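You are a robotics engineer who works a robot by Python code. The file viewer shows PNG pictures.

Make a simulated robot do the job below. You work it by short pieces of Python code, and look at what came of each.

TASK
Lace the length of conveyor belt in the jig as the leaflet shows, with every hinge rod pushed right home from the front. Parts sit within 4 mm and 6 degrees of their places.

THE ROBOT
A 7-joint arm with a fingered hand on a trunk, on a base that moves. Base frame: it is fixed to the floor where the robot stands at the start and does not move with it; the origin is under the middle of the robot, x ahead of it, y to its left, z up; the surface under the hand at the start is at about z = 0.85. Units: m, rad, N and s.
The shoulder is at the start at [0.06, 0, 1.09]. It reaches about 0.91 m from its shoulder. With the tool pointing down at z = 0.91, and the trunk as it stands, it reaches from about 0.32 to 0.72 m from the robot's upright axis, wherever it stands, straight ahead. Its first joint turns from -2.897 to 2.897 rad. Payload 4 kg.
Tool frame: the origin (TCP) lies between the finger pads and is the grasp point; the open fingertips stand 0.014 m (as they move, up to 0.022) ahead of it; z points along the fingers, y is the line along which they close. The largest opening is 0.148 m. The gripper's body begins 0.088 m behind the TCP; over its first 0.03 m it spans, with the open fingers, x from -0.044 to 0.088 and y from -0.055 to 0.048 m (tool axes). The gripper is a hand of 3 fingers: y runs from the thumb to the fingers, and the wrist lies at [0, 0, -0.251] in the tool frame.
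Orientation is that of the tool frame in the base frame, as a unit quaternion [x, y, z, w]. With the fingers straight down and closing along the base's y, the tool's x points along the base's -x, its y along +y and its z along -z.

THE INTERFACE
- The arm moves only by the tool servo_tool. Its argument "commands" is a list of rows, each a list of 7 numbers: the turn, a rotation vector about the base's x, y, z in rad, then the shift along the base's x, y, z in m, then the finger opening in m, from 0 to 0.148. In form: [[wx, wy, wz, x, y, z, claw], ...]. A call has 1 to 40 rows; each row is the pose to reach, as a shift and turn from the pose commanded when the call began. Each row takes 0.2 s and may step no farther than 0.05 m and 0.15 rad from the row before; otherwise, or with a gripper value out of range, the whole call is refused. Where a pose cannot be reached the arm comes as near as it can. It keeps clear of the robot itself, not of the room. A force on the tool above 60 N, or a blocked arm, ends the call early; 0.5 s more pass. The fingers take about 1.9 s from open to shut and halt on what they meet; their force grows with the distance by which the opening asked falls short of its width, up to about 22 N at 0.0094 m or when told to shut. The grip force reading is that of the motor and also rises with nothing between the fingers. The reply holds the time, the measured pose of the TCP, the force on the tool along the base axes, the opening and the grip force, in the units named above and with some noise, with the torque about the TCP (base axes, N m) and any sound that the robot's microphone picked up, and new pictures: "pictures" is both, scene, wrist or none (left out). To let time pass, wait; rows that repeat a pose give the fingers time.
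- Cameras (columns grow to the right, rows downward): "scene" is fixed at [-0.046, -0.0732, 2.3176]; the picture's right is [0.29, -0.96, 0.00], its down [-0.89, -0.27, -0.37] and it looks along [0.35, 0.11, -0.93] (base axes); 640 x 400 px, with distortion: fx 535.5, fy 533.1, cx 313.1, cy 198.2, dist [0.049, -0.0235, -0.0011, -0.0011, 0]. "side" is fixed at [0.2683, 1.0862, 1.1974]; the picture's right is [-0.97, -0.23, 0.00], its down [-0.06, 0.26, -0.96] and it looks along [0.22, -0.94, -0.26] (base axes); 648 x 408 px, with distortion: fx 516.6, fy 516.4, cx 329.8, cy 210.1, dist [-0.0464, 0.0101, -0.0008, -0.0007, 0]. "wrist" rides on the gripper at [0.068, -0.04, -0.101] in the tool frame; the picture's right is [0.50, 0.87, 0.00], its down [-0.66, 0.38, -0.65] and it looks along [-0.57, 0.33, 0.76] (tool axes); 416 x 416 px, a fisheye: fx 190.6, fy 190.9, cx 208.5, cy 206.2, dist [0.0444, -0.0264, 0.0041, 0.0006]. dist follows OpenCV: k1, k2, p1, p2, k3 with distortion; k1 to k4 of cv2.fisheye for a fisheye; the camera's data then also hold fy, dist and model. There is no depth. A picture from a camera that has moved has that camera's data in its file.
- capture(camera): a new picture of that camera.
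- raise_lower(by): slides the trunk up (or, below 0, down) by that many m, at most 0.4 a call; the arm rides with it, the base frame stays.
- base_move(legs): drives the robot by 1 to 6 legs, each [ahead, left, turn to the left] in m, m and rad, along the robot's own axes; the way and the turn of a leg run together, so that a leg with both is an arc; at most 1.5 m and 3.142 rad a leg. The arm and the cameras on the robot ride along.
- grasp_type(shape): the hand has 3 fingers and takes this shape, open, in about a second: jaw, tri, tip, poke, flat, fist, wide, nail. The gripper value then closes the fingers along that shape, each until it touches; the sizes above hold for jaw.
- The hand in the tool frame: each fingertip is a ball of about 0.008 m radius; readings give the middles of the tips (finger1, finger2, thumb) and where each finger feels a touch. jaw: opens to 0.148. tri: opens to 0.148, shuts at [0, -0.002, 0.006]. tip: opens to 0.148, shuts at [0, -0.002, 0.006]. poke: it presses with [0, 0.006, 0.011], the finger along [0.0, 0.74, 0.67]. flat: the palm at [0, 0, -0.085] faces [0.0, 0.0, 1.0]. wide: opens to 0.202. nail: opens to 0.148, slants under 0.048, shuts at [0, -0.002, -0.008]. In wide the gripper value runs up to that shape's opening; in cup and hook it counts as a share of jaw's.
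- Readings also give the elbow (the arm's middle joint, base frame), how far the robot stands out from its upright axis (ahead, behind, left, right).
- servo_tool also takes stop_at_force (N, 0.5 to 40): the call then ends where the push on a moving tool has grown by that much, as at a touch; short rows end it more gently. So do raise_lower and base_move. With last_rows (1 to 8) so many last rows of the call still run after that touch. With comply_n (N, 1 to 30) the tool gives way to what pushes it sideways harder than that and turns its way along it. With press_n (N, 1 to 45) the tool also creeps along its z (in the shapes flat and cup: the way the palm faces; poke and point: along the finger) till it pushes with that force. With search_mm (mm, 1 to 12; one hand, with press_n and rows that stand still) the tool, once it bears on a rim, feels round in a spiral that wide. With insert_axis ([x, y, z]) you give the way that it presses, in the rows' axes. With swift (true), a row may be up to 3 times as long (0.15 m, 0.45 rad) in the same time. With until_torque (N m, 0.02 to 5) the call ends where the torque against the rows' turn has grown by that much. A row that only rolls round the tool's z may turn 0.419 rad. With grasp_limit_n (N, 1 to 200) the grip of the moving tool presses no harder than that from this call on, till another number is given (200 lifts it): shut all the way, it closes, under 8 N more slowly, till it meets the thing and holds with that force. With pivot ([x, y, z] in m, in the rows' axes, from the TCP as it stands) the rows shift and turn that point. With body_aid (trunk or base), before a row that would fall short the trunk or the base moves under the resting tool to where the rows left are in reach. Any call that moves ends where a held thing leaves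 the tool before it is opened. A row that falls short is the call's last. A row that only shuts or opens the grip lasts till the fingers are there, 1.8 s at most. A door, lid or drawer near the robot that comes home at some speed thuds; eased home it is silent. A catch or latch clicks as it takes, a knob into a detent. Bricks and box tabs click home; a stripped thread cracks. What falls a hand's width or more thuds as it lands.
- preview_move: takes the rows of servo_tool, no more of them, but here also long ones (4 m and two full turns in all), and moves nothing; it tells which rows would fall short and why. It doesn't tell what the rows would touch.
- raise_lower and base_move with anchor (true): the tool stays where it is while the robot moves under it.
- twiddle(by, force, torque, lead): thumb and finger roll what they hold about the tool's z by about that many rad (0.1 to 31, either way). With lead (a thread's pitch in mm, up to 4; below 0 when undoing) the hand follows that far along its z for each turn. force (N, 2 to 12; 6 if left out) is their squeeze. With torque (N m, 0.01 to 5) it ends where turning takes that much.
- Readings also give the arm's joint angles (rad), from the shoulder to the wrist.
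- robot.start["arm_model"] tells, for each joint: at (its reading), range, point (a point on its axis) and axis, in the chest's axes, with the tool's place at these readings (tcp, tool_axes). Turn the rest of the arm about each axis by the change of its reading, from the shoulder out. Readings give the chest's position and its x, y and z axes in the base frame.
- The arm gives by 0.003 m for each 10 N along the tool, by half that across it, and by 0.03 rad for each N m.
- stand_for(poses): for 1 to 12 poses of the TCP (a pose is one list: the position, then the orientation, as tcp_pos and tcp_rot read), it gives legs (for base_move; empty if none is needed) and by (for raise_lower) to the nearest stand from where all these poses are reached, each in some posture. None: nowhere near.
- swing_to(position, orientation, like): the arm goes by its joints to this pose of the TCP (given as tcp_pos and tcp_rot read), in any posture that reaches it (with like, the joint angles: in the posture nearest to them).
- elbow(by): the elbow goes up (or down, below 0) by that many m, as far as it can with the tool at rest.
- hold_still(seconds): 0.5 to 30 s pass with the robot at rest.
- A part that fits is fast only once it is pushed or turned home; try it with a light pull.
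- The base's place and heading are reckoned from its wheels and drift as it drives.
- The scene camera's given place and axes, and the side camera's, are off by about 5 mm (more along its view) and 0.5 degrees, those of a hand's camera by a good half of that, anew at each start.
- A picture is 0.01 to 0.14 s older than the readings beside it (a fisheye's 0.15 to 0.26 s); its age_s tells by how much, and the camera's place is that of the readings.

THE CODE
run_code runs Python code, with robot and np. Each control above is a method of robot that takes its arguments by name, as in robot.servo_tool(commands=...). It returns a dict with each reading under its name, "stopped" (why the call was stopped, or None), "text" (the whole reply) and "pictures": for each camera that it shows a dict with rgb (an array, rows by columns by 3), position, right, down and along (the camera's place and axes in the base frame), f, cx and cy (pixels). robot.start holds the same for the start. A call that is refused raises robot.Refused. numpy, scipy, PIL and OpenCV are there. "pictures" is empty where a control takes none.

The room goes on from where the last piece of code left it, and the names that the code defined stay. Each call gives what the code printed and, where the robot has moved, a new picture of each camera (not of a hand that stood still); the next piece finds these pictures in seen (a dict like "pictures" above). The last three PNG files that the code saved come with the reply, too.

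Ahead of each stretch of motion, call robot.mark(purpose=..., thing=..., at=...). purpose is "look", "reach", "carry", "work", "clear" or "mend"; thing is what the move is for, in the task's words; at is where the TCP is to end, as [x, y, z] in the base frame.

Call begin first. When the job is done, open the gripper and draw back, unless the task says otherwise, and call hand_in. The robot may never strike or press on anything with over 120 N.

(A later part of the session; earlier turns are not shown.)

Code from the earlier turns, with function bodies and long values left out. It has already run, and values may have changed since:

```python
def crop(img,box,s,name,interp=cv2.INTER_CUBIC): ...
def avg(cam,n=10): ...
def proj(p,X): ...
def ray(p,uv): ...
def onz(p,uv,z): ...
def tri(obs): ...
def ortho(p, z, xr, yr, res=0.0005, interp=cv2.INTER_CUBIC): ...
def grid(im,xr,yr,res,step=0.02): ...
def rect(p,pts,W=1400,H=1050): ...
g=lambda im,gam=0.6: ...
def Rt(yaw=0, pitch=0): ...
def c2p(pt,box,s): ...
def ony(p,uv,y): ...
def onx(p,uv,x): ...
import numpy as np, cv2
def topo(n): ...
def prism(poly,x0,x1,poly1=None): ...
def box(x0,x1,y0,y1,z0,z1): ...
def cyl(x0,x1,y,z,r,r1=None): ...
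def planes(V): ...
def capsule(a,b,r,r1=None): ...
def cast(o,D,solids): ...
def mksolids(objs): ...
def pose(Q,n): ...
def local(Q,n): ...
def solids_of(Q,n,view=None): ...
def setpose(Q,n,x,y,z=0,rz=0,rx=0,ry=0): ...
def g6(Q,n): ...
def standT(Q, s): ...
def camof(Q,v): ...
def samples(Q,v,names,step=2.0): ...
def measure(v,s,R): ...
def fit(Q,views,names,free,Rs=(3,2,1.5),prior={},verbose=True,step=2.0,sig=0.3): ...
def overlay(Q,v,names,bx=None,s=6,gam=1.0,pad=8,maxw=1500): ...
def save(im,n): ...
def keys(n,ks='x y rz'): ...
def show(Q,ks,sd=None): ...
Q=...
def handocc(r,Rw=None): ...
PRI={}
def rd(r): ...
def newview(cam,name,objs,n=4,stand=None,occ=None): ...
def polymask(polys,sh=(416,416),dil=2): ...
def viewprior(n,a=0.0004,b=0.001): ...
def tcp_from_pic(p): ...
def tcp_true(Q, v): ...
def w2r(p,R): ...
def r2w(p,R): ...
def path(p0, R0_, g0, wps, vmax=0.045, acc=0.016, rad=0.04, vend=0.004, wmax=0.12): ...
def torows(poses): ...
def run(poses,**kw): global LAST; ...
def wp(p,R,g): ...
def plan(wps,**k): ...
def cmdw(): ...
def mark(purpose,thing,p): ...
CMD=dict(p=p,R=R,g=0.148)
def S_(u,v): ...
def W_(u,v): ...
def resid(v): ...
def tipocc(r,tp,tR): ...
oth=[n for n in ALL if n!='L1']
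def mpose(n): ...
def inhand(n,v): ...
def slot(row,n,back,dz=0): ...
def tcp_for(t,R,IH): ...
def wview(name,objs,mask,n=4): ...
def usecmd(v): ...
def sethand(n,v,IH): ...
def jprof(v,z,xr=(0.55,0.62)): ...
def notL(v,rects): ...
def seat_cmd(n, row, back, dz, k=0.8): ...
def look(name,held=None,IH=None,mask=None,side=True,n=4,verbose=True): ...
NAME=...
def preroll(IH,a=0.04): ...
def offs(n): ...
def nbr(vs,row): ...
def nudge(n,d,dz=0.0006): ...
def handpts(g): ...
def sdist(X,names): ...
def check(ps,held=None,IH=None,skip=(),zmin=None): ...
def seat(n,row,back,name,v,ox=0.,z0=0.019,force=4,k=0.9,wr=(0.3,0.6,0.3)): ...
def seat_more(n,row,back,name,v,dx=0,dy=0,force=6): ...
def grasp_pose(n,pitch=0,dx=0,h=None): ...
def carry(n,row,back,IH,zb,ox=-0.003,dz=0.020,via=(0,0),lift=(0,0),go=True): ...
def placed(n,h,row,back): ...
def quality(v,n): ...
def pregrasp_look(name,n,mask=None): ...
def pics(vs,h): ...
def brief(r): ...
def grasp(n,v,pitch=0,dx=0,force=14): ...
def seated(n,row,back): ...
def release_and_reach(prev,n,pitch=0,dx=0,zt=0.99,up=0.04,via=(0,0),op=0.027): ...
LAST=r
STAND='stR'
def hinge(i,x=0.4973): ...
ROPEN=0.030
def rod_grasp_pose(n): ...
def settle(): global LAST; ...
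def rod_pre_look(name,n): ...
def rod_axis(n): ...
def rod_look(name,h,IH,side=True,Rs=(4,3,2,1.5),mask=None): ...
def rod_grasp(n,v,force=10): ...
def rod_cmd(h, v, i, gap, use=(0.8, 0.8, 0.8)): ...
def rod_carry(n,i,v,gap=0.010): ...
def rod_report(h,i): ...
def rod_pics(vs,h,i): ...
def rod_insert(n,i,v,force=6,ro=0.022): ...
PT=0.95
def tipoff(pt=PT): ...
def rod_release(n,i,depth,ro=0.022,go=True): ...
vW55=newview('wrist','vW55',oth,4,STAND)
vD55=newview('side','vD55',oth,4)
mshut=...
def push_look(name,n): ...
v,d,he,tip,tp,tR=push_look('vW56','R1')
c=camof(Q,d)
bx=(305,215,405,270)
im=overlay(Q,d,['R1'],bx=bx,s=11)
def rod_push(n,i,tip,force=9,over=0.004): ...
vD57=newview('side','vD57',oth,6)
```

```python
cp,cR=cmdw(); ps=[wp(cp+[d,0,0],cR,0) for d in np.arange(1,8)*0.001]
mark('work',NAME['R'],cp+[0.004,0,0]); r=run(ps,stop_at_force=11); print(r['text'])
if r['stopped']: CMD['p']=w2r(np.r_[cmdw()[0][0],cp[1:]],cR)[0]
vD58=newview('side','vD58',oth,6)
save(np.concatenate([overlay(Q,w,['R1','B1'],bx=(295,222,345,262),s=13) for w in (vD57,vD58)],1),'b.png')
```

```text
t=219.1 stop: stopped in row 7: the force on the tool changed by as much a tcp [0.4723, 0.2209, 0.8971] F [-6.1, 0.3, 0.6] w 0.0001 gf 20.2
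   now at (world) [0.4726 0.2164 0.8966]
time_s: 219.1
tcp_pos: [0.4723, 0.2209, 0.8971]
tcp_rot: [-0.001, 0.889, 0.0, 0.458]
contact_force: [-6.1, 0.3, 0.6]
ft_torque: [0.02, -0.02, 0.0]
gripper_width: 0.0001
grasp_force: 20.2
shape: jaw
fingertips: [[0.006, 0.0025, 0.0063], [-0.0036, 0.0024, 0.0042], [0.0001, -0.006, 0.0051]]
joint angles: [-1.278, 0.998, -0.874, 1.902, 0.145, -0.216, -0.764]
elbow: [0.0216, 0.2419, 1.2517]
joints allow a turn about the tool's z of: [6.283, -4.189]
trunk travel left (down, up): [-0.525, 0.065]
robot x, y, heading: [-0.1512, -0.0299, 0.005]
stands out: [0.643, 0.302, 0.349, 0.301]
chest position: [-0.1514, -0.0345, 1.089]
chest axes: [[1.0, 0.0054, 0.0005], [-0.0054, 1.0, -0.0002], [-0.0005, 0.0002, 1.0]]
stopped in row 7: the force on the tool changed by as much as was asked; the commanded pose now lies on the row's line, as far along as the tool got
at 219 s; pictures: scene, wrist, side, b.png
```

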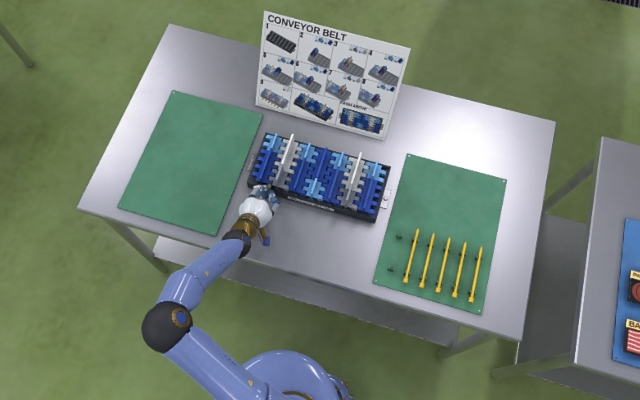

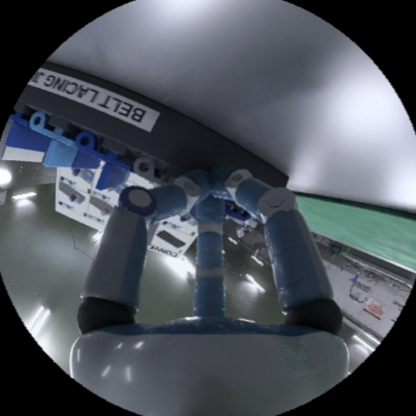

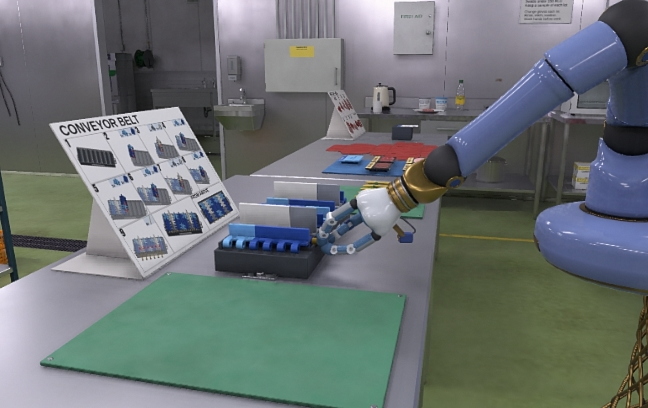

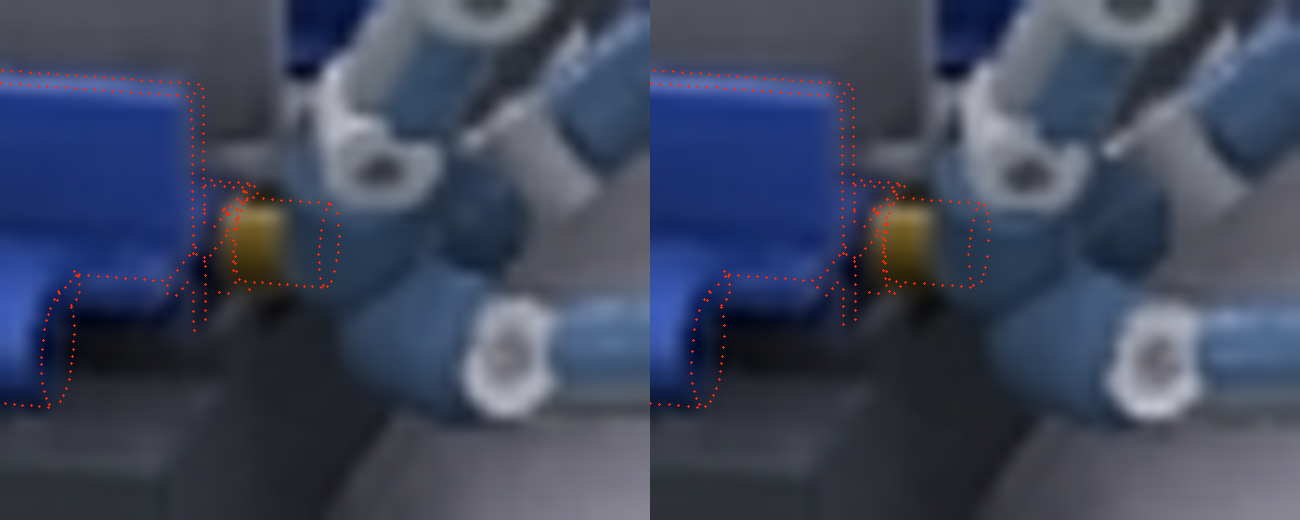

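```python
def rod_next(n):
    cp,cR=cmdw(); gp,gR=rod_grasp_pose(n); pre=gp+[0,0,0.022]; ym=cp[1]+0.55*(pre[1]-cp[1])
    ps=plan([wp(cp+[-0.025,0,0.008],cR,0),wp([0.415,ym,0.95],Rt(0,0.3),ROPEN),wp(pre+[0,0.004,0.03],gR,ROPEN),wp(pre,gR,ROPEN)],rad=0.03,wmax=0.14)
    old=dict(CMD); CMD.update(p=ps[1][0],R=ps[1][1],g=ps[1][2]); c=check(ps[2:]); CMD.update(old)
    pv=robot.preview_move(commands=torows(ps))['text'].split('\n')[0]; assert c>0.003 and 'every row' in pv
    mark('reach',NAME['R'],gp); run(ps); settle()
def rod_pics(vs,h,i): save(overlay(Q,vs[0],oth+[h],bx=(110,190,300,320),s=5,gam=0.6),'a.png')
setpose(Q,'R1',*hinge(1,0.4985),rz=Q['J.rz']); Q['B1.x']+=0.0013
rod_next('R2')
v=rod_pre_look('vW59','R2')
vs=rod_grasp('R2',v); assert 0.003<LAST['gripper_width']<0.01 and LAST['grasp_force']>5
IH=rod_carry('R2',2,vs[0])
vs=rod_look('vW60','R2h',IH,Rs=(7,5,3,2,1.5)); rod_report('R2h',2); rod_pics(vs,'R2h',2)
d=vs[1]; sd=fit(Q,[d],['R1','B1'],['R1.x','B1.x'],Rs=(2,1.5,1.5)); show(Q,['R1.x','B1.x'],sd); print('knuckle face',Q['B1.x']-0.0508+0.00635-Q['kw']/2)
save(np.concatenate([cv2.resize(d['p']['rgb'][222:262,295:345],None,fx=13,fy=13,interpolation=cv2.INTER_CUBIC),overlay(Q,d,['R1','B1'],bx=(295,222,345,262),s=13)],1),'b.png')
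```

```text
clear: hand 14.3 mm (R2) 14 rows
t=222.6 stop:  tcp [0.396, -0.2152, 0.9073] F [-0.7, 0.1, -0.2] w 0.0307 gf 0.0
resid mm [ 1.  -1.3  1.3] mrad [ -0.4 -11.3   1.3]
R2 moved mm/mrad [-0.   0.  -0.2  0.   0.   0.8] quality 0.98
clear: hand 7.0 mm (R3) 3 rows
t=225.7 stop:  tcp [0.3953, -0.212, 0.8856] F [0.6, 0.7, 0.3] w 0.0067 gf 10.5
[[0.007, 0.0054, 0.0049], [-0.0058, 0.0042, 0.0064], [0.0002, -0.0151, 0.0065]] [None, [-0.0027, 0.0007, 0.0057], [0.0003, -0.0088, 0.007]]
resid mm [ 1.7 -0.1  1.9] mrad [ -0.6 -11.7   1.2]
R2h.x=349.39(0.19)  R2h.y=-221.32(0.27)  R2h.z=877.88(0.86)  R2h.ry=4.37(5.92)  R2h.rz=-2.76(1.97)
rod at TCP (tool) mm [ 0.  -5.2  7.6] head x 44.3 dir [-1.     0.     0.016] q [0.99]
clear: hand 12.8 mm (R3), part 7.7 mm (J at [0.487 0.169 0.896]) 13 rows
t=228.7 stop:  tcp [0.3842, 0.1789, 0.9073] F [0.2, -0.2, 0.7] w 0.0061 gf 9.8
[[0.0048, 0.0048, 0.0055], [-0.0061, 0.0036, 0.0055], [0.0008, -0.014, 0.0062]] 0.0061 10.4
resid mm [ 1.9 -0.8  1.3] mrad [-1.2 -5.5  4.8]
R2h.x=338.78(0.14)  R2h.y=171.24(0.11)  R2h.z=898.15(0.28)  R2h.ry=-20.48(2.85)  R2h.rz=-44.61(1.24)
rod at TCP (tool) mm [ 0.  -4.6  8.3] head x 43.5 dir [-0.999 -0.046 -0.011] q [0.99, 0.84]
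tip - hole mm [-7.4 -4.7  2.8] dir mrad (yaw,up) -42.3 20.5
n 212 wmed px 0.20
R1.x=499.85(0.69)  B1.x=549.42(0.18)
knuckle face 0.4990113511992109
at 229 s; pictures: scene, wrist, side, a.png, b.png
```

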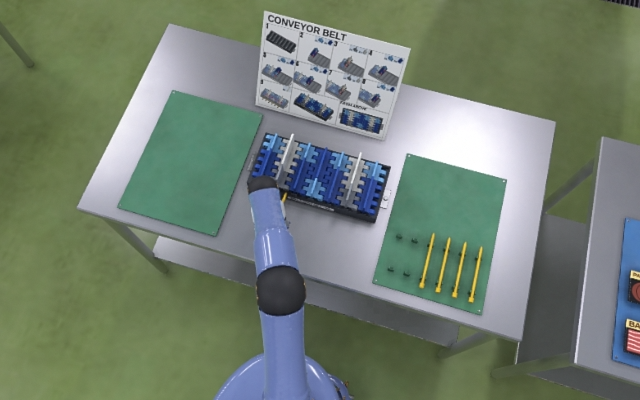

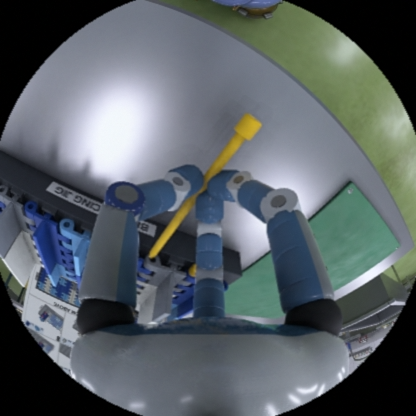

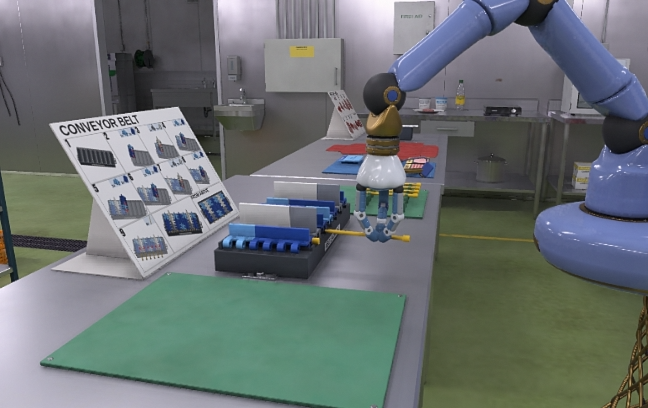

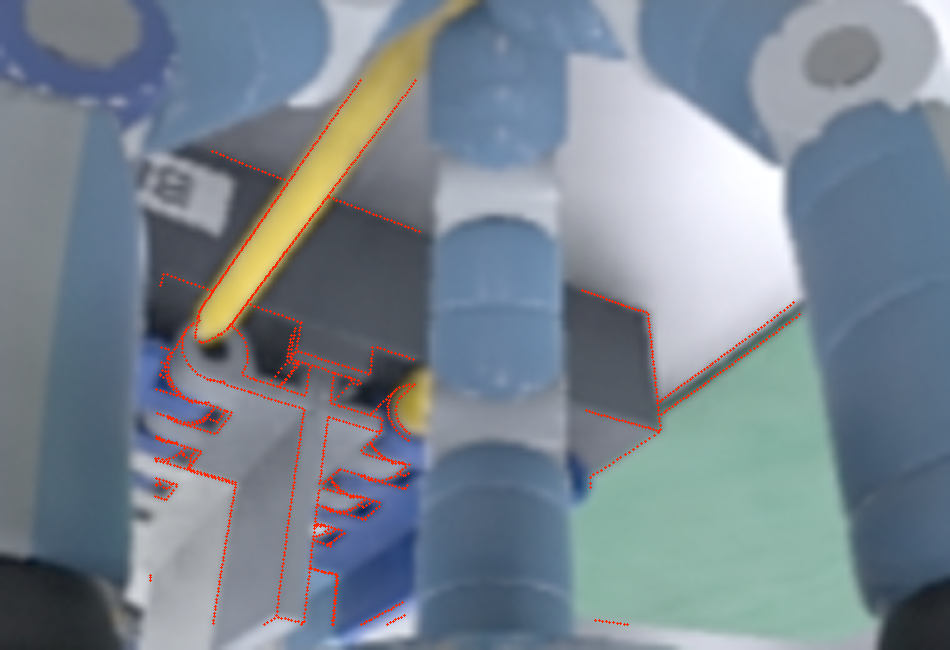

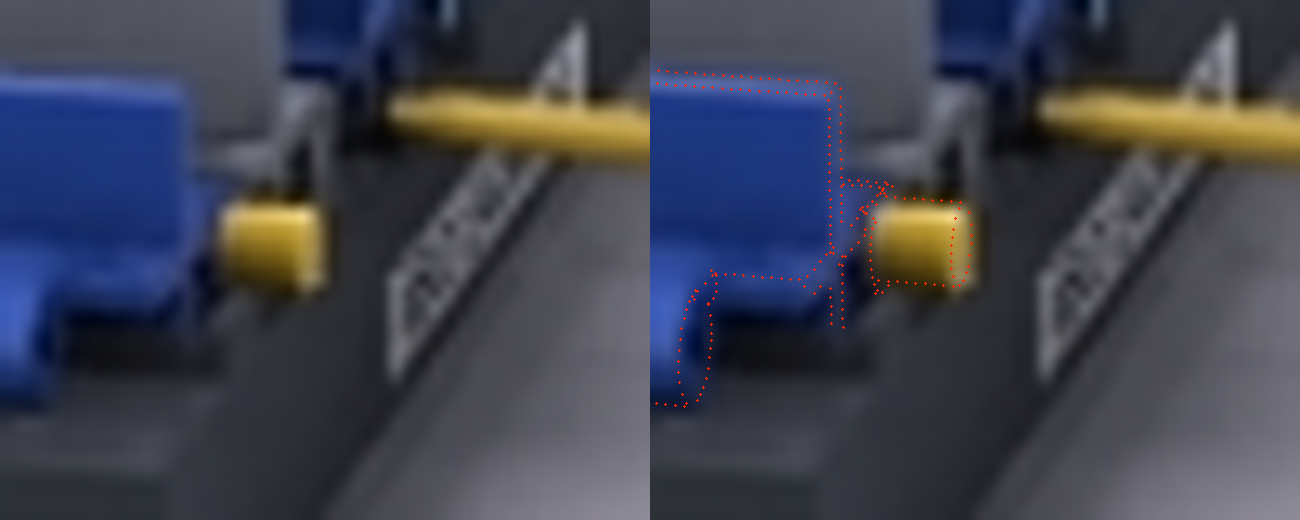

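```python
Q['R1.x']=0.4992
def rod_insert(n,i,v,force=6,ro=0.022):
    h=n+'h'; IH=inhand(h,v); p0,Rr,ax=rod_cmd(h,v,i,0.0); names=[a for a in oth]
    hp,rad=handpts(ro); depth=0.04
    while depth<0.07 and sdist(Rr.apply(hp)+p0+ax*(depth+0.001),names)[0].min()-rad>0.0045: depth+=0.001
    print('depth',round(depth,3))
    ds=[-0.0065,-0.005,-0.0025]+list(np.linspace(0.001,depth,int(np.ceil(depth/0.005))))
    ps=[wp(p0+ax*d,Rr,0) for d in ds]
    mark('work',NAME['R'],p0+ax*depth); r=run(ps,stop_at_force=force)
    if r['stopped']:
        depth=(cmdw()[0]-p0)@ax; CMD['p']=w2r(p0+ax*depth,Rr)[0]
    return IH,r,depth
def rod_verify(name,n,i,IH,depth):
    vs=rod_look(name,n+'h',IH,side=False,Rs=(5,3,2,1.5)); t,a=rod_axis(n+'h'); e=t+a*(hinge(i)[0]-t[0])/a[0]-hinge(i); dd=t[0]+Q['rl']-hinge(i)[0]
    print('at the mouth mm',(e*1e3).round(1),'depth seen %.1f'%(dd*1e3)); rod_pics(vs,n+'h',i)
    assert not r['stopped'] and abs(dd-depth)<0.0045 and abs(e[1])<0.002 and abs(e[2])<0.004
    return vs
IH,r,depth=rod_insert('R2',2,vs[0])
vs=rod_verify('vW61','R2',2,IH,depth)
rod_release('R2',2,depth)
v,d,he,tip,tp,tR=push_look('vW62','R2')
save(overlay(Q,d,['R2'],bx=(310,205,410,260),s=9),'b.png')
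```

```text
depth 0.052
t=232.4 stop:  tcp [0.4419, 0.1788, 0.9056] F [0.3, -0.1, 0.0] w 0.0061 gf 10.1
resid mm [-0.5  0.5  1.4] mrad [ 2.1 -7.  -0.7]
R2h.x=395.70(0.19)  R2h.y=171.01(0.34)  R2h.z=899.11(1.00)  R2h.ry=-73.73(8.79)  R2h.rz=-41.18(3.36)
rod at TCP (tool) mm [ 0.  -5.8  4.7] head x 43.6 dir [-0.993 -0.079 -0.083] q [0.75]
at the mouth mm [ 0.  -2.4  8.2] depth seen 49.7
Traceback (most recent call last):
  File "code70", line 20, in <module>
    vs=rod_verify('vW61','R2',2,IH,depth)
  File "code70", line 17, in rod_verify
    assert not r['stopped'] and abs(dd-depth)<0.0045 and abs(e[1])<0.002 and abs(e[2])<0.004
           ^^^^^^^^^^^^^^^^^^^^^^^^^^^^^^^^^^^^^^^^^^^^^^^^^^^^^^^^^^^^^^^^^^^^^^^^^^^^^^^^^
AssertionError
at 232 s; pictures: scene, wrist, side, a.png
```

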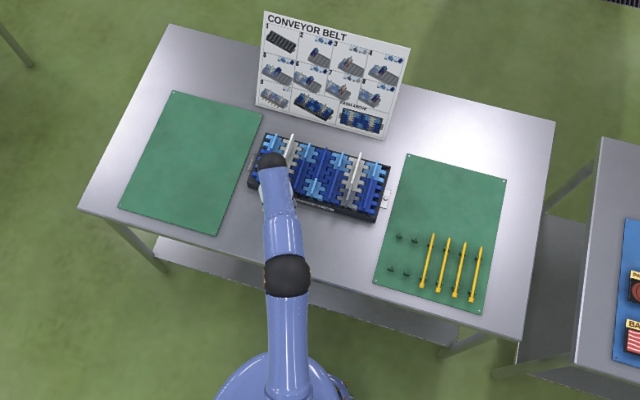

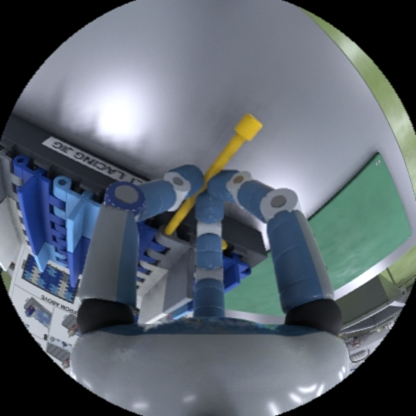

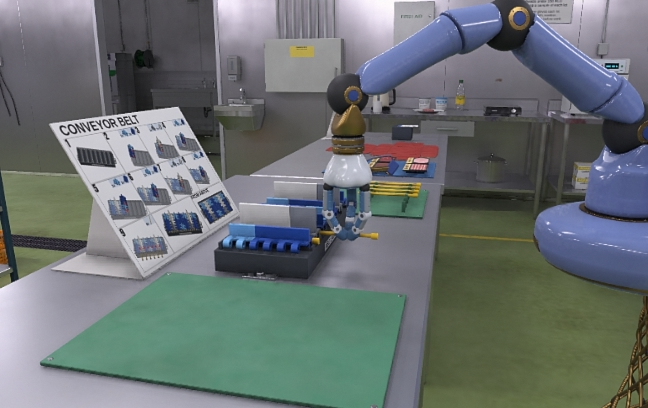

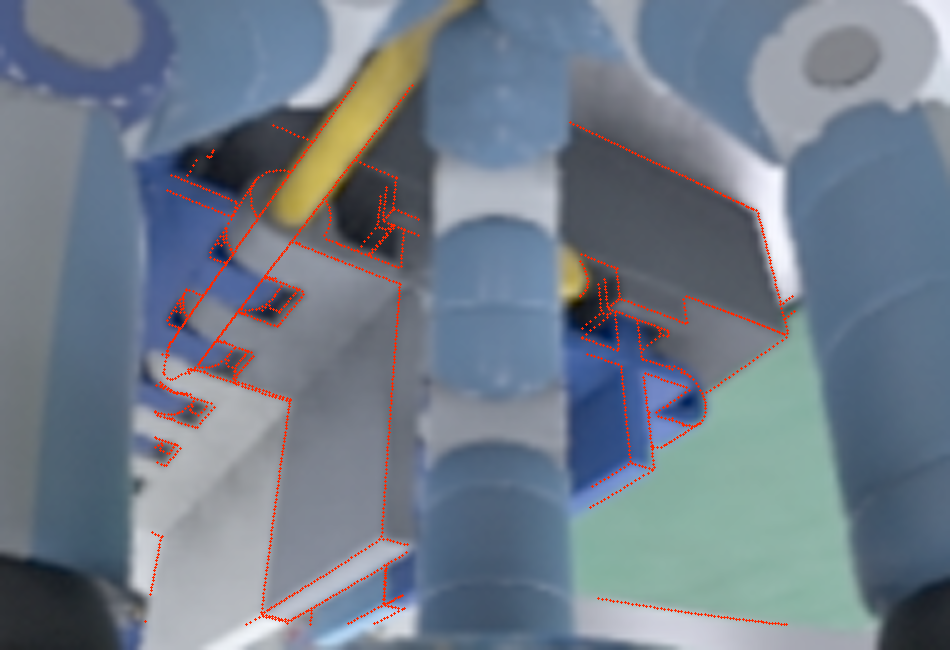

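```python
import inspect
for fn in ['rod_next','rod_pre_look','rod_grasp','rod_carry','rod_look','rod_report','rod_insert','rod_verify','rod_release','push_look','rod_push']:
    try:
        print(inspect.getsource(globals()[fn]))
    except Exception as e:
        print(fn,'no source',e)
print(depth, LAST['tcp_pos'] if 'tcp_pos' in LAST else LAST.keys())
print(oth)
```

```text
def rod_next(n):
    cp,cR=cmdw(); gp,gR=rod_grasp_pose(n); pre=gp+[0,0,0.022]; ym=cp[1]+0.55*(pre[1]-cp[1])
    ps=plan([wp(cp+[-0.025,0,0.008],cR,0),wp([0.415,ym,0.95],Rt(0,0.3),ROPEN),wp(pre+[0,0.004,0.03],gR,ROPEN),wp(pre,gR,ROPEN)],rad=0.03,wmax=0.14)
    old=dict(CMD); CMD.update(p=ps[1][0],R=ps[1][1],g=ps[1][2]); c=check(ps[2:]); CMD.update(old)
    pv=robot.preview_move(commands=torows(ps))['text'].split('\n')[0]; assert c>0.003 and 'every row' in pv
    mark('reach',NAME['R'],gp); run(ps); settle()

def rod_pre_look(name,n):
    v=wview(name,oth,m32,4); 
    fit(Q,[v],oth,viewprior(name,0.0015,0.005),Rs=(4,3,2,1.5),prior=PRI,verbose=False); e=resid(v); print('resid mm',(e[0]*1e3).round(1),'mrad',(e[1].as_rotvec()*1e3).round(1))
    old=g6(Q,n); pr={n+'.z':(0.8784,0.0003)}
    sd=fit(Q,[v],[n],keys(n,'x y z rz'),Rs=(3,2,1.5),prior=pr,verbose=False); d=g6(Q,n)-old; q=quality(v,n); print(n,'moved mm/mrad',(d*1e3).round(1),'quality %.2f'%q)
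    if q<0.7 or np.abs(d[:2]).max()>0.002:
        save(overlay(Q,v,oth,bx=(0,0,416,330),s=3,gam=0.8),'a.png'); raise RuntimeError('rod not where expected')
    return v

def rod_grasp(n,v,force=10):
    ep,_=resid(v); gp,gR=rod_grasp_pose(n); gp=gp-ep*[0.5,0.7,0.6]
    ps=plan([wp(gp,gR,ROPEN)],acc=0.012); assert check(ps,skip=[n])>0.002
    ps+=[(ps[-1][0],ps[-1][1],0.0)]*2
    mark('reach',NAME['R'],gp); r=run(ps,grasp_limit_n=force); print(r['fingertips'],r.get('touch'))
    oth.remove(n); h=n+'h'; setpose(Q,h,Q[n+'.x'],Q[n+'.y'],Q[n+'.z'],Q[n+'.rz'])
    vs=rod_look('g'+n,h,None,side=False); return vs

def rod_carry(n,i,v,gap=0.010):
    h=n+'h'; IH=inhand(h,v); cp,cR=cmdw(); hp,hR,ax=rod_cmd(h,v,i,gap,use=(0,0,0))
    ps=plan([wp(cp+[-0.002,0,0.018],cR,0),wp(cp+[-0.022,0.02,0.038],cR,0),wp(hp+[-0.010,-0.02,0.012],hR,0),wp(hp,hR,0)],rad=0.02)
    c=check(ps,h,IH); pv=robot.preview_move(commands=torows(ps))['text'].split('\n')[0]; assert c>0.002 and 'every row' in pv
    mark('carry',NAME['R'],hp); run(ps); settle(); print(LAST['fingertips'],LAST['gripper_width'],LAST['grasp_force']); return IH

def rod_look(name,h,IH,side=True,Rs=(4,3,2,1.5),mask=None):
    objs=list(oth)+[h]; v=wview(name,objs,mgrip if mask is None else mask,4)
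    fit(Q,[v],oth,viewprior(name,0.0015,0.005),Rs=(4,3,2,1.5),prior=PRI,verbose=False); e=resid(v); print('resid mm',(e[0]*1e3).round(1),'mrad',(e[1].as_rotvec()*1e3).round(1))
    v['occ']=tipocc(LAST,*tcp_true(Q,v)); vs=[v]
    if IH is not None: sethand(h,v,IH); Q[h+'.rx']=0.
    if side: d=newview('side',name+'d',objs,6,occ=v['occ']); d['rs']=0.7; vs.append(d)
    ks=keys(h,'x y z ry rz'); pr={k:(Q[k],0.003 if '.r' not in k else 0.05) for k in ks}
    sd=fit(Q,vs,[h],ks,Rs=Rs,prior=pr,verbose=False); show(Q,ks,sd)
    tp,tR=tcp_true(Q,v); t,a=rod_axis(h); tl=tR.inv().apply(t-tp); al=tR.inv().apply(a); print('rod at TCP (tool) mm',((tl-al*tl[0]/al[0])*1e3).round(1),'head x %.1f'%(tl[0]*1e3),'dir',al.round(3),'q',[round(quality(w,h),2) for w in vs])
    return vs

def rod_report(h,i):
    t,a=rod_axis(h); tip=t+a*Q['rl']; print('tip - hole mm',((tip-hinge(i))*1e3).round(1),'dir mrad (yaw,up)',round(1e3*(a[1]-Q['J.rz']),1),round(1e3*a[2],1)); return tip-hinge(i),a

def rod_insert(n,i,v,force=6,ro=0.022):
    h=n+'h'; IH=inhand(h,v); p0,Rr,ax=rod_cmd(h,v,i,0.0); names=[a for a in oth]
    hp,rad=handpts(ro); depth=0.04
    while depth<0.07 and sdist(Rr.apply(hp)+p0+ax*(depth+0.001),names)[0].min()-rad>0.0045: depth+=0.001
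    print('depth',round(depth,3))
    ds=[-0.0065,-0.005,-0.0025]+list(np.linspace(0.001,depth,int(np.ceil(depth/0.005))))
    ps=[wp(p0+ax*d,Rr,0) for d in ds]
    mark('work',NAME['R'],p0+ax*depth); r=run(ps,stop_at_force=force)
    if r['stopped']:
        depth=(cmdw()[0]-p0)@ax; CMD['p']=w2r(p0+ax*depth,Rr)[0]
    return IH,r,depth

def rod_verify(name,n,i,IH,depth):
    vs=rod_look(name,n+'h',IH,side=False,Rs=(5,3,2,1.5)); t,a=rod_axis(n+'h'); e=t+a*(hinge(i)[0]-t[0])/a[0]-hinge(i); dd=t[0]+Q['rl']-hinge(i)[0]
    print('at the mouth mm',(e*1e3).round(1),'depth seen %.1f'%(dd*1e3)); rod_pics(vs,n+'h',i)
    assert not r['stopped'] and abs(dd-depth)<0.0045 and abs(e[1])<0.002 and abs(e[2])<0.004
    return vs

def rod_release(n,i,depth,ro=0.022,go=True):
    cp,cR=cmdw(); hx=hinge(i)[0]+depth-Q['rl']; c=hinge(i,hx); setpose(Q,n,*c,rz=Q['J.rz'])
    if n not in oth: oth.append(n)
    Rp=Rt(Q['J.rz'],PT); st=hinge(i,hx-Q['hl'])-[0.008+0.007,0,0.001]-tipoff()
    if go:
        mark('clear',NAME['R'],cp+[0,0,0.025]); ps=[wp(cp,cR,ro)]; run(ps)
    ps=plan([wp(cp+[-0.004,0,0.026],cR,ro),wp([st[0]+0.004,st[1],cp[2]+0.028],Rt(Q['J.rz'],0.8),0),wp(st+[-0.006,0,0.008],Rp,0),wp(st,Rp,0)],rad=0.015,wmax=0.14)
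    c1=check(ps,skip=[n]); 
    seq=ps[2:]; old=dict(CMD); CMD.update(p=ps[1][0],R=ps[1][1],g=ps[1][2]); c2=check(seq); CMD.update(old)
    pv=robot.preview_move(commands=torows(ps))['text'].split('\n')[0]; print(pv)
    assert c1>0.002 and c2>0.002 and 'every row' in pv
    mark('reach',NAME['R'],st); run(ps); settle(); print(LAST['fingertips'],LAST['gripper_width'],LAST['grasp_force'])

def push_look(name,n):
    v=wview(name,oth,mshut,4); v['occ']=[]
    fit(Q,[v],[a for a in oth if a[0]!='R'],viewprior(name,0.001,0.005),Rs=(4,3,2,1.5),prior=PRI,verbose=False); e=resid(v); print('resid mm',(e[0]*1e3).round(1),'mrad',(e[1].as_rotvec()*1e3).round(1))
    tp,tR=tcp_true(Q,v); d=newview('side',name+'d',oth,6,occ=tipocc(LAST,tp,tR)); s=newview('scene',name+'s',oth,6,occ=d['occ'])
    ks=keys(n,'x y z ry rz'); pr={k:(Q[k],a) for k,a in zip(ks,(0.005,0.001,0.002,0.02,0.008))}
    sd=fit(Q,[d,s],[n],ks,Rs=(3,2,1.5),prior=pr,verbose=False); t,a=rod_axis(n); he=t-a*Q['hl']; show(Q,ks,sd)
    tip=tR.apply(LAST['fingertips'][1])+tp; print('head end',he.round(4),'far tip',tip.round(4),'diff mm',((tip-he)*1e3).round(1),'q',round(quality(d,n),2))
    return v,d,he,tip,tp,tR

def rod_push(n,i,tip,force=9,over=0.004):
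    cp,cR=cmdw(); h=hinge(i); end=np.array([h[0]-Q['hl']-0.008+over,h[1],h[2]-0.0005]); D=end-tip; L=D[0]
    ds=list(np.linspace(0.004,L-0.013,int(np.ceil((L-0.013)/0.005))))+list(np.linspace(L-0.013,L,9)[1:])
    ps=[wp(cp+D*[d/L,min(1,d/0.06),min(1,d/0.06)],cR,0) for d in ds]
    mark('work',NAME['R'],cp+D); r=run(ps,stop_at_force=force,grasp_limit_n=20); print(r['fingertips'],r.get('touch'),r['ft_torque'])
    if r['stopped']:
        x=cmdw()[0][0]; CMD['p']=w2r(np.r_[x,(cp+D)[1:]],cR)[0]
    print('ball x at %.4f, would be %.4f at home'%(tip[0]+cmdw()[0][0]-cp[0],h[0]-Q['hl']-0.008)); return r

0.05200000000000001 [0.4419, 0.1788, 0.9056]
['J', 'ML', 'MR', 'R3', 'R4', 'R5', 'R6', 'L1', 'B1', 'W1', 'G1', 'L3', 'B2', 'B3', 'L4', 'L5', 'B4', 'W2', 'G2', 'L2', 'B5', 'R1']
at 232 s; pictures: none, as the robot has not moved
```

```python
rod_release('R2',2,depth)
v,d,he,tip,tp,tR=push_look('vX1','R2')
save(overlay(Q,v,['R1','R2'],bx=(0,0,416,416),s=2),'a.png')
```

```text
t=233.9 stop:  tcp [0.4417, 0.1788, 0.9058] F [-0.1, -0.4, 0.5] w 0.0226 gf 0.0
clear: hand 5.6 mm (G1) 13 rows
clear: hand 2.8 mm (R2) 11 rows
every row is in reach
t=237.0 stop:  tcp [0.3641, 0.169, 0.8953] F [0.6, -0.5, 0.4] w 0.0001 gf 9.8
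[[0.0065, 0.0043, 0.005], [-0.0047, 0.0043, 0.0043], [0.0006, -0.0066, 0.0049]] 0.0001 9.9
resid mm [0.5 0.1 0.3] mrad [-6.3 -7.6  1.1]
R2.x=398.08(0.59)  R2.y=170.06(0.37)  R2.z=895.11(0.29)  R2.ry=-26.28(5.84)  R2.rz=-2.04(5.90)
head end [0.386  0.1701 0.8948] far tip [0.3698 0.1702 0.8967] diff mm [-16.2   0.1   1.9] q 0.79
Traceback (most recent call last):
  File "code72", line 3, in <module>
    save(overlay(Q,v,['R1','R2'],bx=(0,0,416,416),s=2),'a.png')
         ~~~~~~~^^^^^^^^^^^^^^^^^^^^^^^^^^^^^^^^^^^^^^
ValueError: need at least one array to concatenate
at 237 s; pictures: scene, wrist, side
```

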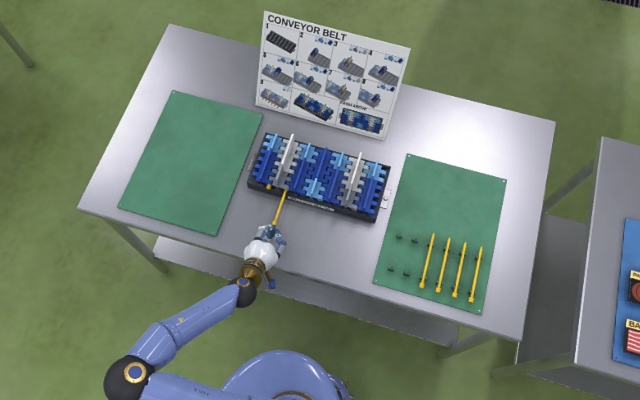

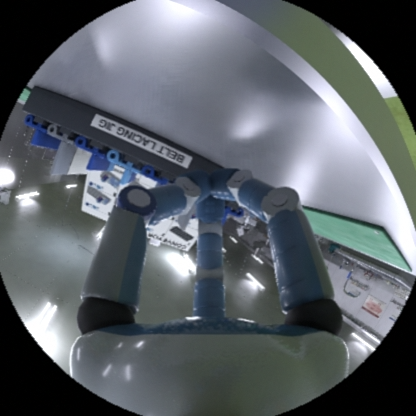

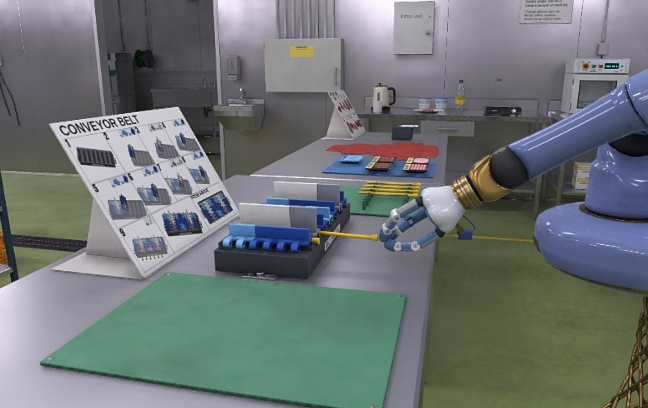

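```python
r=rod_push('R2',2,tip,force=9,over=0.0055)
print(r['stopped'])
setpose(Q,'R2',*hinge(2,0.499),rz=Q['J.rz'])
d=newview('side','vX2d',oth,6)
for n in ['R1','R2']:
    ks=keys(n,'x'); sd=fit(Q,[d],[n],ks,Rs=(3,2,1.5),prior={ks[0]:(Q[ks[0]],0.01)},verbose=False); show(Q,ks,sd)
save(overlay(Q,d,['R1','R2'],bx=(280,205,380,265),s=10),'a.png')
```

```text
t=243.7 stop: stopped in row 28: the force on the tool changed by as much  tcp [0.4726, 0.1685, 0.8989] F [-4.5, 2.2, 0.4] w 0.0001 gf 20.3
   now at (world) [0.4718 0.1657 0.8975]
[[0.0063, 0.0033, 0.0052], [-0.0046, 0.0026, 0.0046], [0.0006, -0.0066, 0.0049]] None [-0.04, -0.04, 0.04]
ball x at 0.4785, would be 0.4772 at home
stopped in row 28: the force on the tool changed by as much as was asked; the commanded pose now lies on the row's line, as far along as the tool got
R1.x=500.58(1.30)
R2.x=498.95(9.75)
at 244 s; pictures: scene, wrist, side, a.png
```

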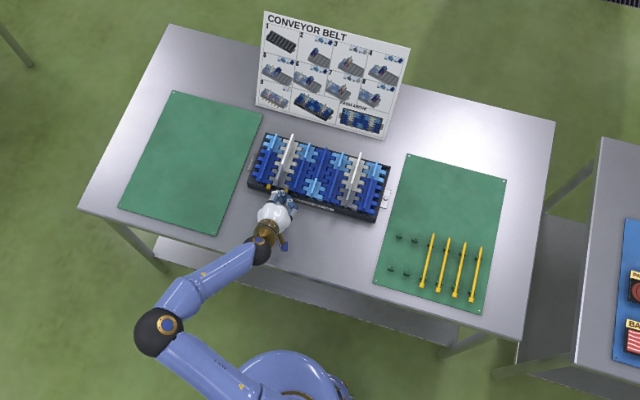

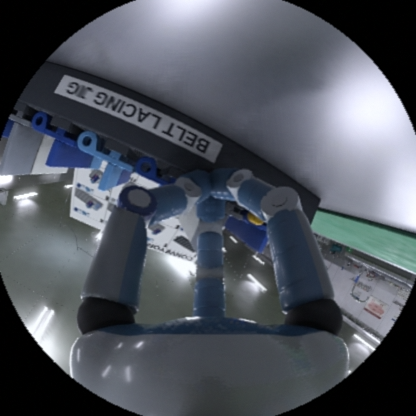

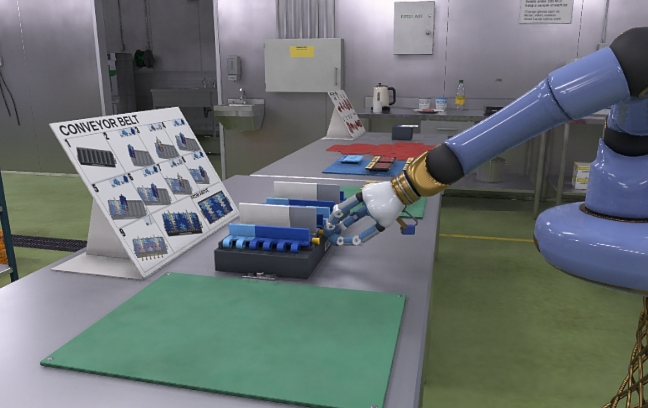

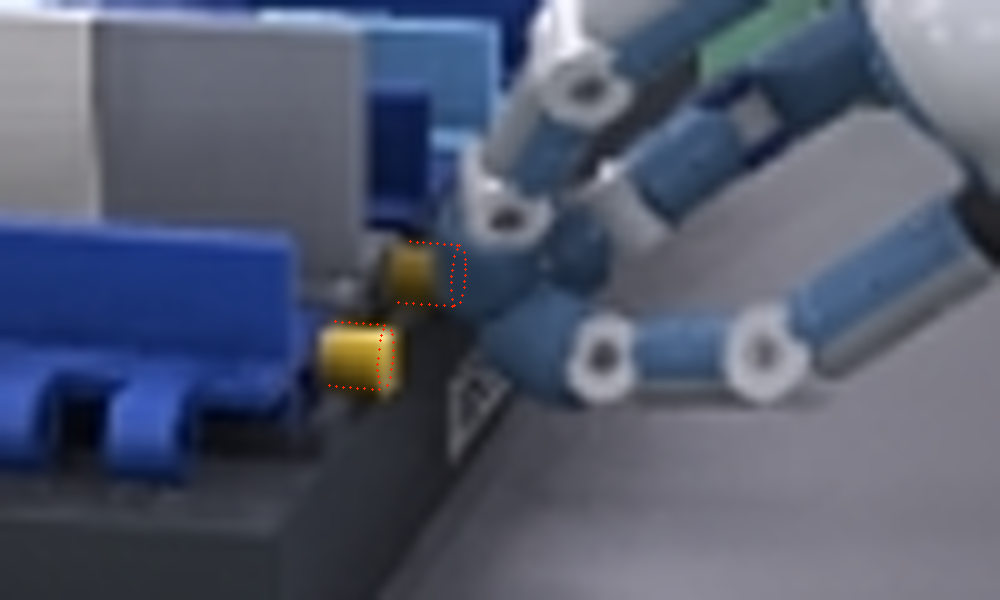

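```python
rod_next('R3')
d=newview('side','vX3d',oth,6)
for n in ['R1','R2']:
    ks=keys(n,'x'); sd=fit(Q,[d],[n],ks,Rs=(3,2,1.5),prior={ks[0]:(Q[ks[0]],0.01)},verbose=False); show(Q,ks,sd)
save(overlay(Q,d,['R1','R2'],bx=(280,205,380,265),s=10),'b.png')
v=rod_pre_look('vX3','R3')
```

```text
clear: hand 14.3 mm (R3) 14 rows
t=247.3 stop:  tcp [0.3945, -0.2592, 0.9072] F [-0.1, -1.2, 0.0] w 0.0297 gf 0.0
R1.x=499.59(0.69)
R2.x=499.29(0.89)
resid mm [-0.3 -1.5 -0.1] mrad [  0.2 -12.7   2.8]
R3 moved mm/mrad [-0.1  0.1 -0.1  0.   0.  -0.2] quality 0.99
at 248 s; pictures: scene, wrist, side, b.png
```

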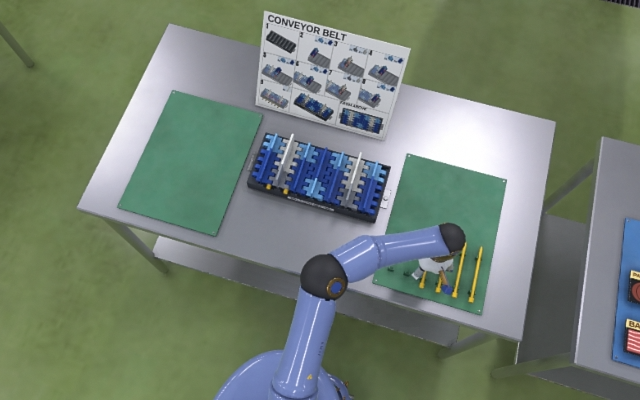

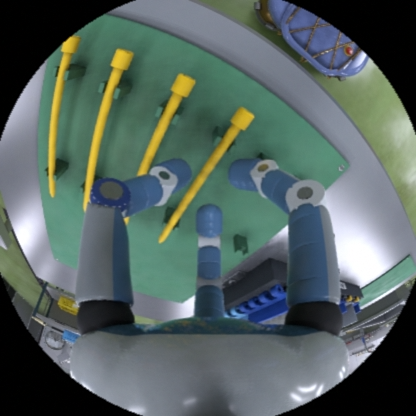

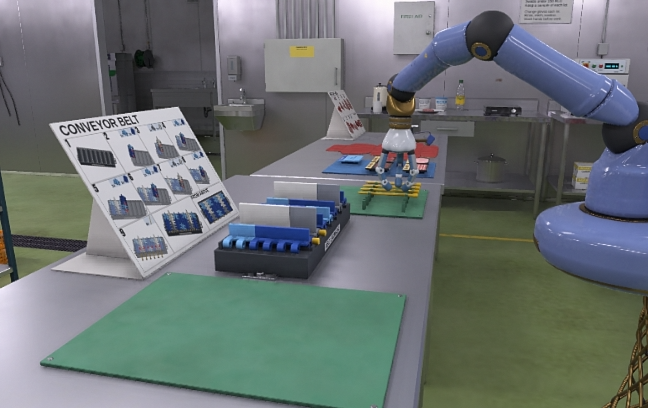

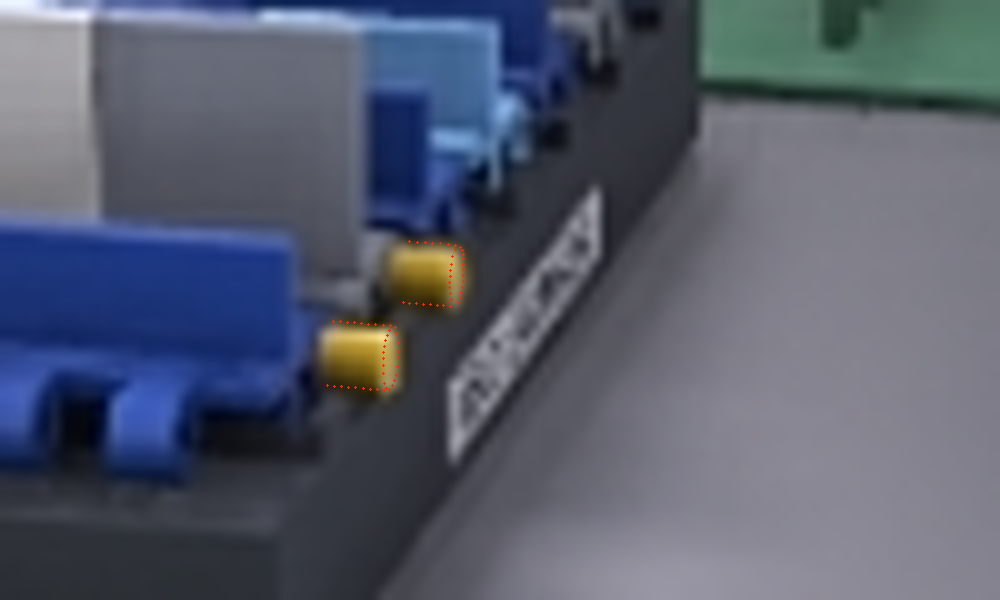

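```python
vs=rod_grasp('R3',v)
print(LAST['gripper_width'],LAST['grasp_force'])
assert 0.003<LAST['gripper_width']<0.01 and LAST['grasp_force']>5
IH=rod_carry('R3',3,vs[0])
vs=rod_look('vX4','R3h',IH,Rs=(7,5,3,2,1.5)); rod_report('R3h',3); rod_pics(vs,'R3h',3)
```

```text
clear: hand 7.3 mm (R4) 3 rows
t=250.5 stop:  tcp [0.3962, -0.2584, 0.8861] F [0.6, -0.2, -0.3] w 0.0066 gf 10.1
[[0.0048, 0.0046, 0.0059], [-0.0062, 0.0038, 0.0067], [-0.0003, -0.0144, 0.0055]] [None, None, [0.0, -0.0094, 0.0061]]
resid mm [0.8 0.4 0.3] mrad [ -0.1 -12.1   2.8]
R3h.x=349.27(0.16)  R3h.y=-265.58(0.29)  R3h.z=878.07(0.89)  R3h.ry=3.73(6.32)  R3h.rz=-12.99(2.13)
rod at TCP (tool) mm [ 0.  -5.7  6.7] head x 44.0 dir [-1.    -0.011  0.016] q [0.99]
0.0066 10.1
clear: hand 13.4 mm (R4), part 7.6 mm (J at [0.487 0.118 0.896]) 13 rows
t=253.5 stop:  tcp [0.382, 0.1273, 0.9075] F [-0.2, 0.6, -0.6] w 0.0071 gf 9.9
[[0.0053, 0.0035, 0.0044], [-0.0058, 0.0023, 0.004], [-0.0003, -0.0144, 0.0055]] 0.0071 10.2
resid mm [ 0.6 -1.6  2. ] mrad [-0.3 -5.2  5.2]
R3h.x=337.28(0.14)  R3h.y=117.97(0.11)  R3h.z=898.50(0.30)  R3h.ry=-46.86(2.92)  R3h.rz=-13.46(1.22)
rod at TCP (tool) mm [ 0.  -5.4  6.6] head x 43.3 dir [-0.999 -0.024 -0.038] q [1.0, 0.98]
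tip - hole mm [-8.9 -2.5  7.2] dir mrad (yaw,up) -11.1 46.8
at 254 s; pictures: scene, wrist, side, a.png
```

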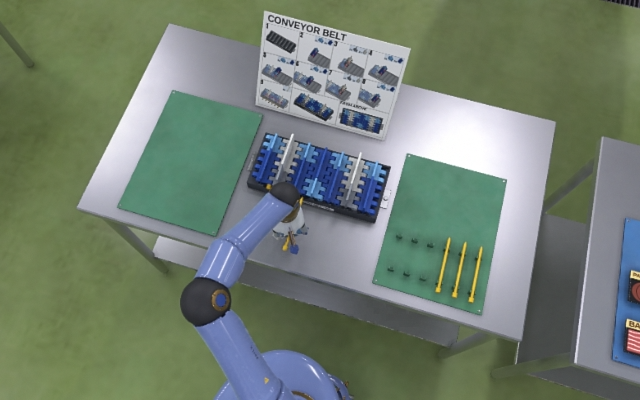

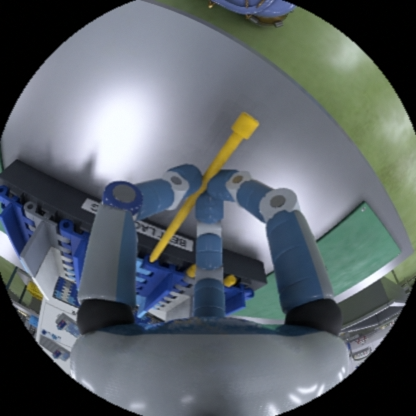

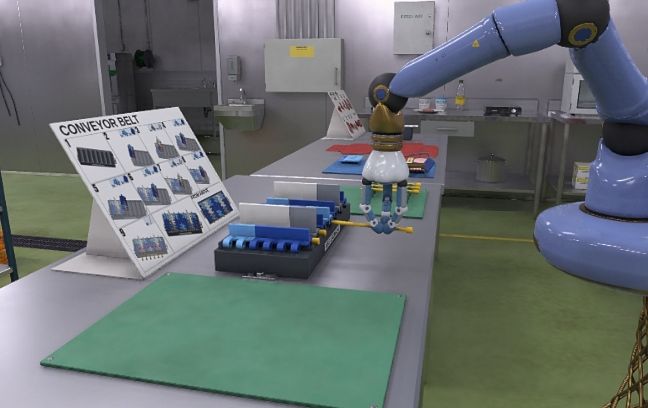

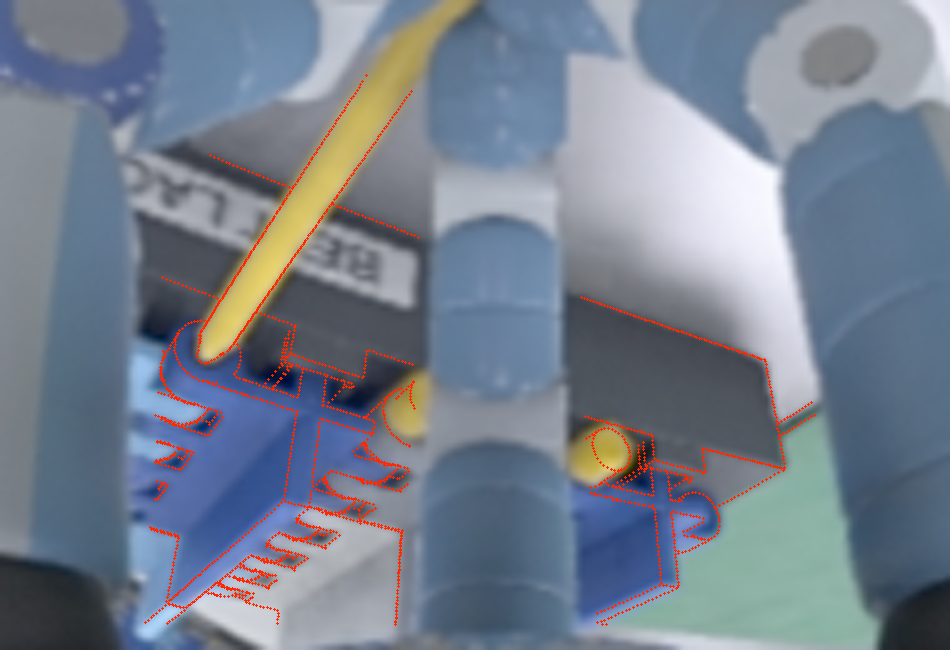

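```python
save(overlay(Q,vs[1],['R3h'],bx=(310,200,430,260),s=9),'b.png')
```

```text
at 254 s; pictures: b.png
```

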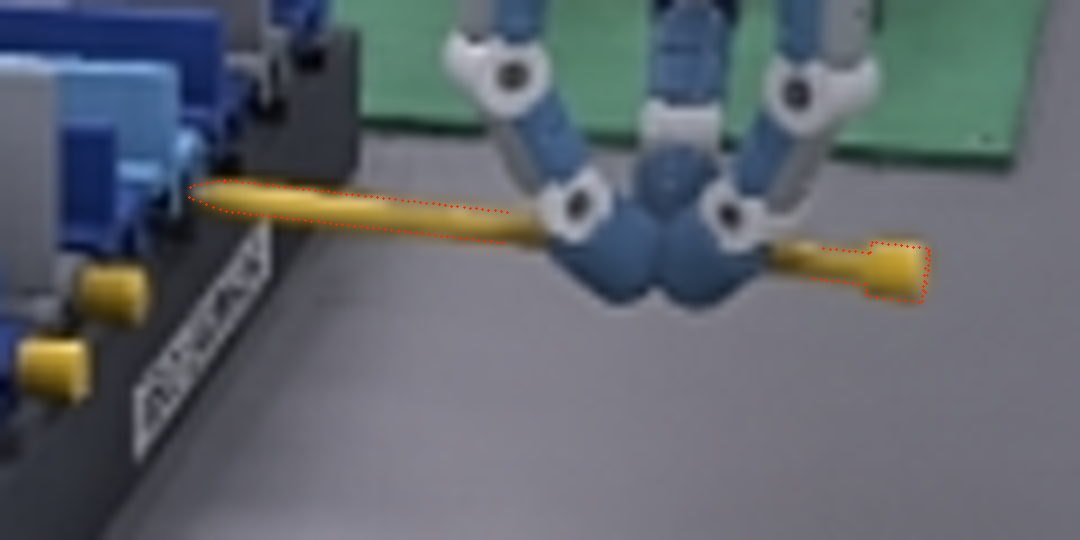

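```python
def rod_verify(name,n,i,IH,depth):
    vs=rod_look(name,n+'h',IH,side=True,Rs=(5,3,2,1.5)); t,a=rod_axis(n+'h'); e=t+a*(hinge(i)[0]-t[0])/a[0]-hinge(i); dd=t[0]+Q['rl']-hinge(i)[0]
    print('at the mouth mm',(e*1e3).round(1),'depth seen %.1f'%(dd*1e3)); rod_pics(vs,n+'h',i)
    return vs,e,dd
IH,r,depth=rod_insert('R3',3,vs[0])
print(r['stopped'],depth)
vs2,e,dd=rod_verify('vX5','R3',3,IH,depth)
```

```text
depth 0.054
t=257.3 stop:  tcp [0.4443, 0.1274, 0.9046] F [-0.1, -1.0, -0.5] w 0.0071 gf 10.1
None 0.05400000000000001
resid mm [ 0.8 -0.6  1.7] mrad [  0.2 -11.1   0.8]
R3h.x=400.18(0.11)  R3h.y=119.46(0.11)  R3h.z=898.44(0.32)  R3h.ry=-33.61(6.05)  R3h.rz=-17.27(2.31)
rod at TCP (tool) mm [ 0.  -5.9  5.2] head x 43.3 dir [-0.997 -0.035 -0.066] q [0.98, 0.77]
at the mouth mm [ 0.  -0.7  3.3] depth seen 54.2
at 257 s; pictures: scene, wrist, side, a.png
```

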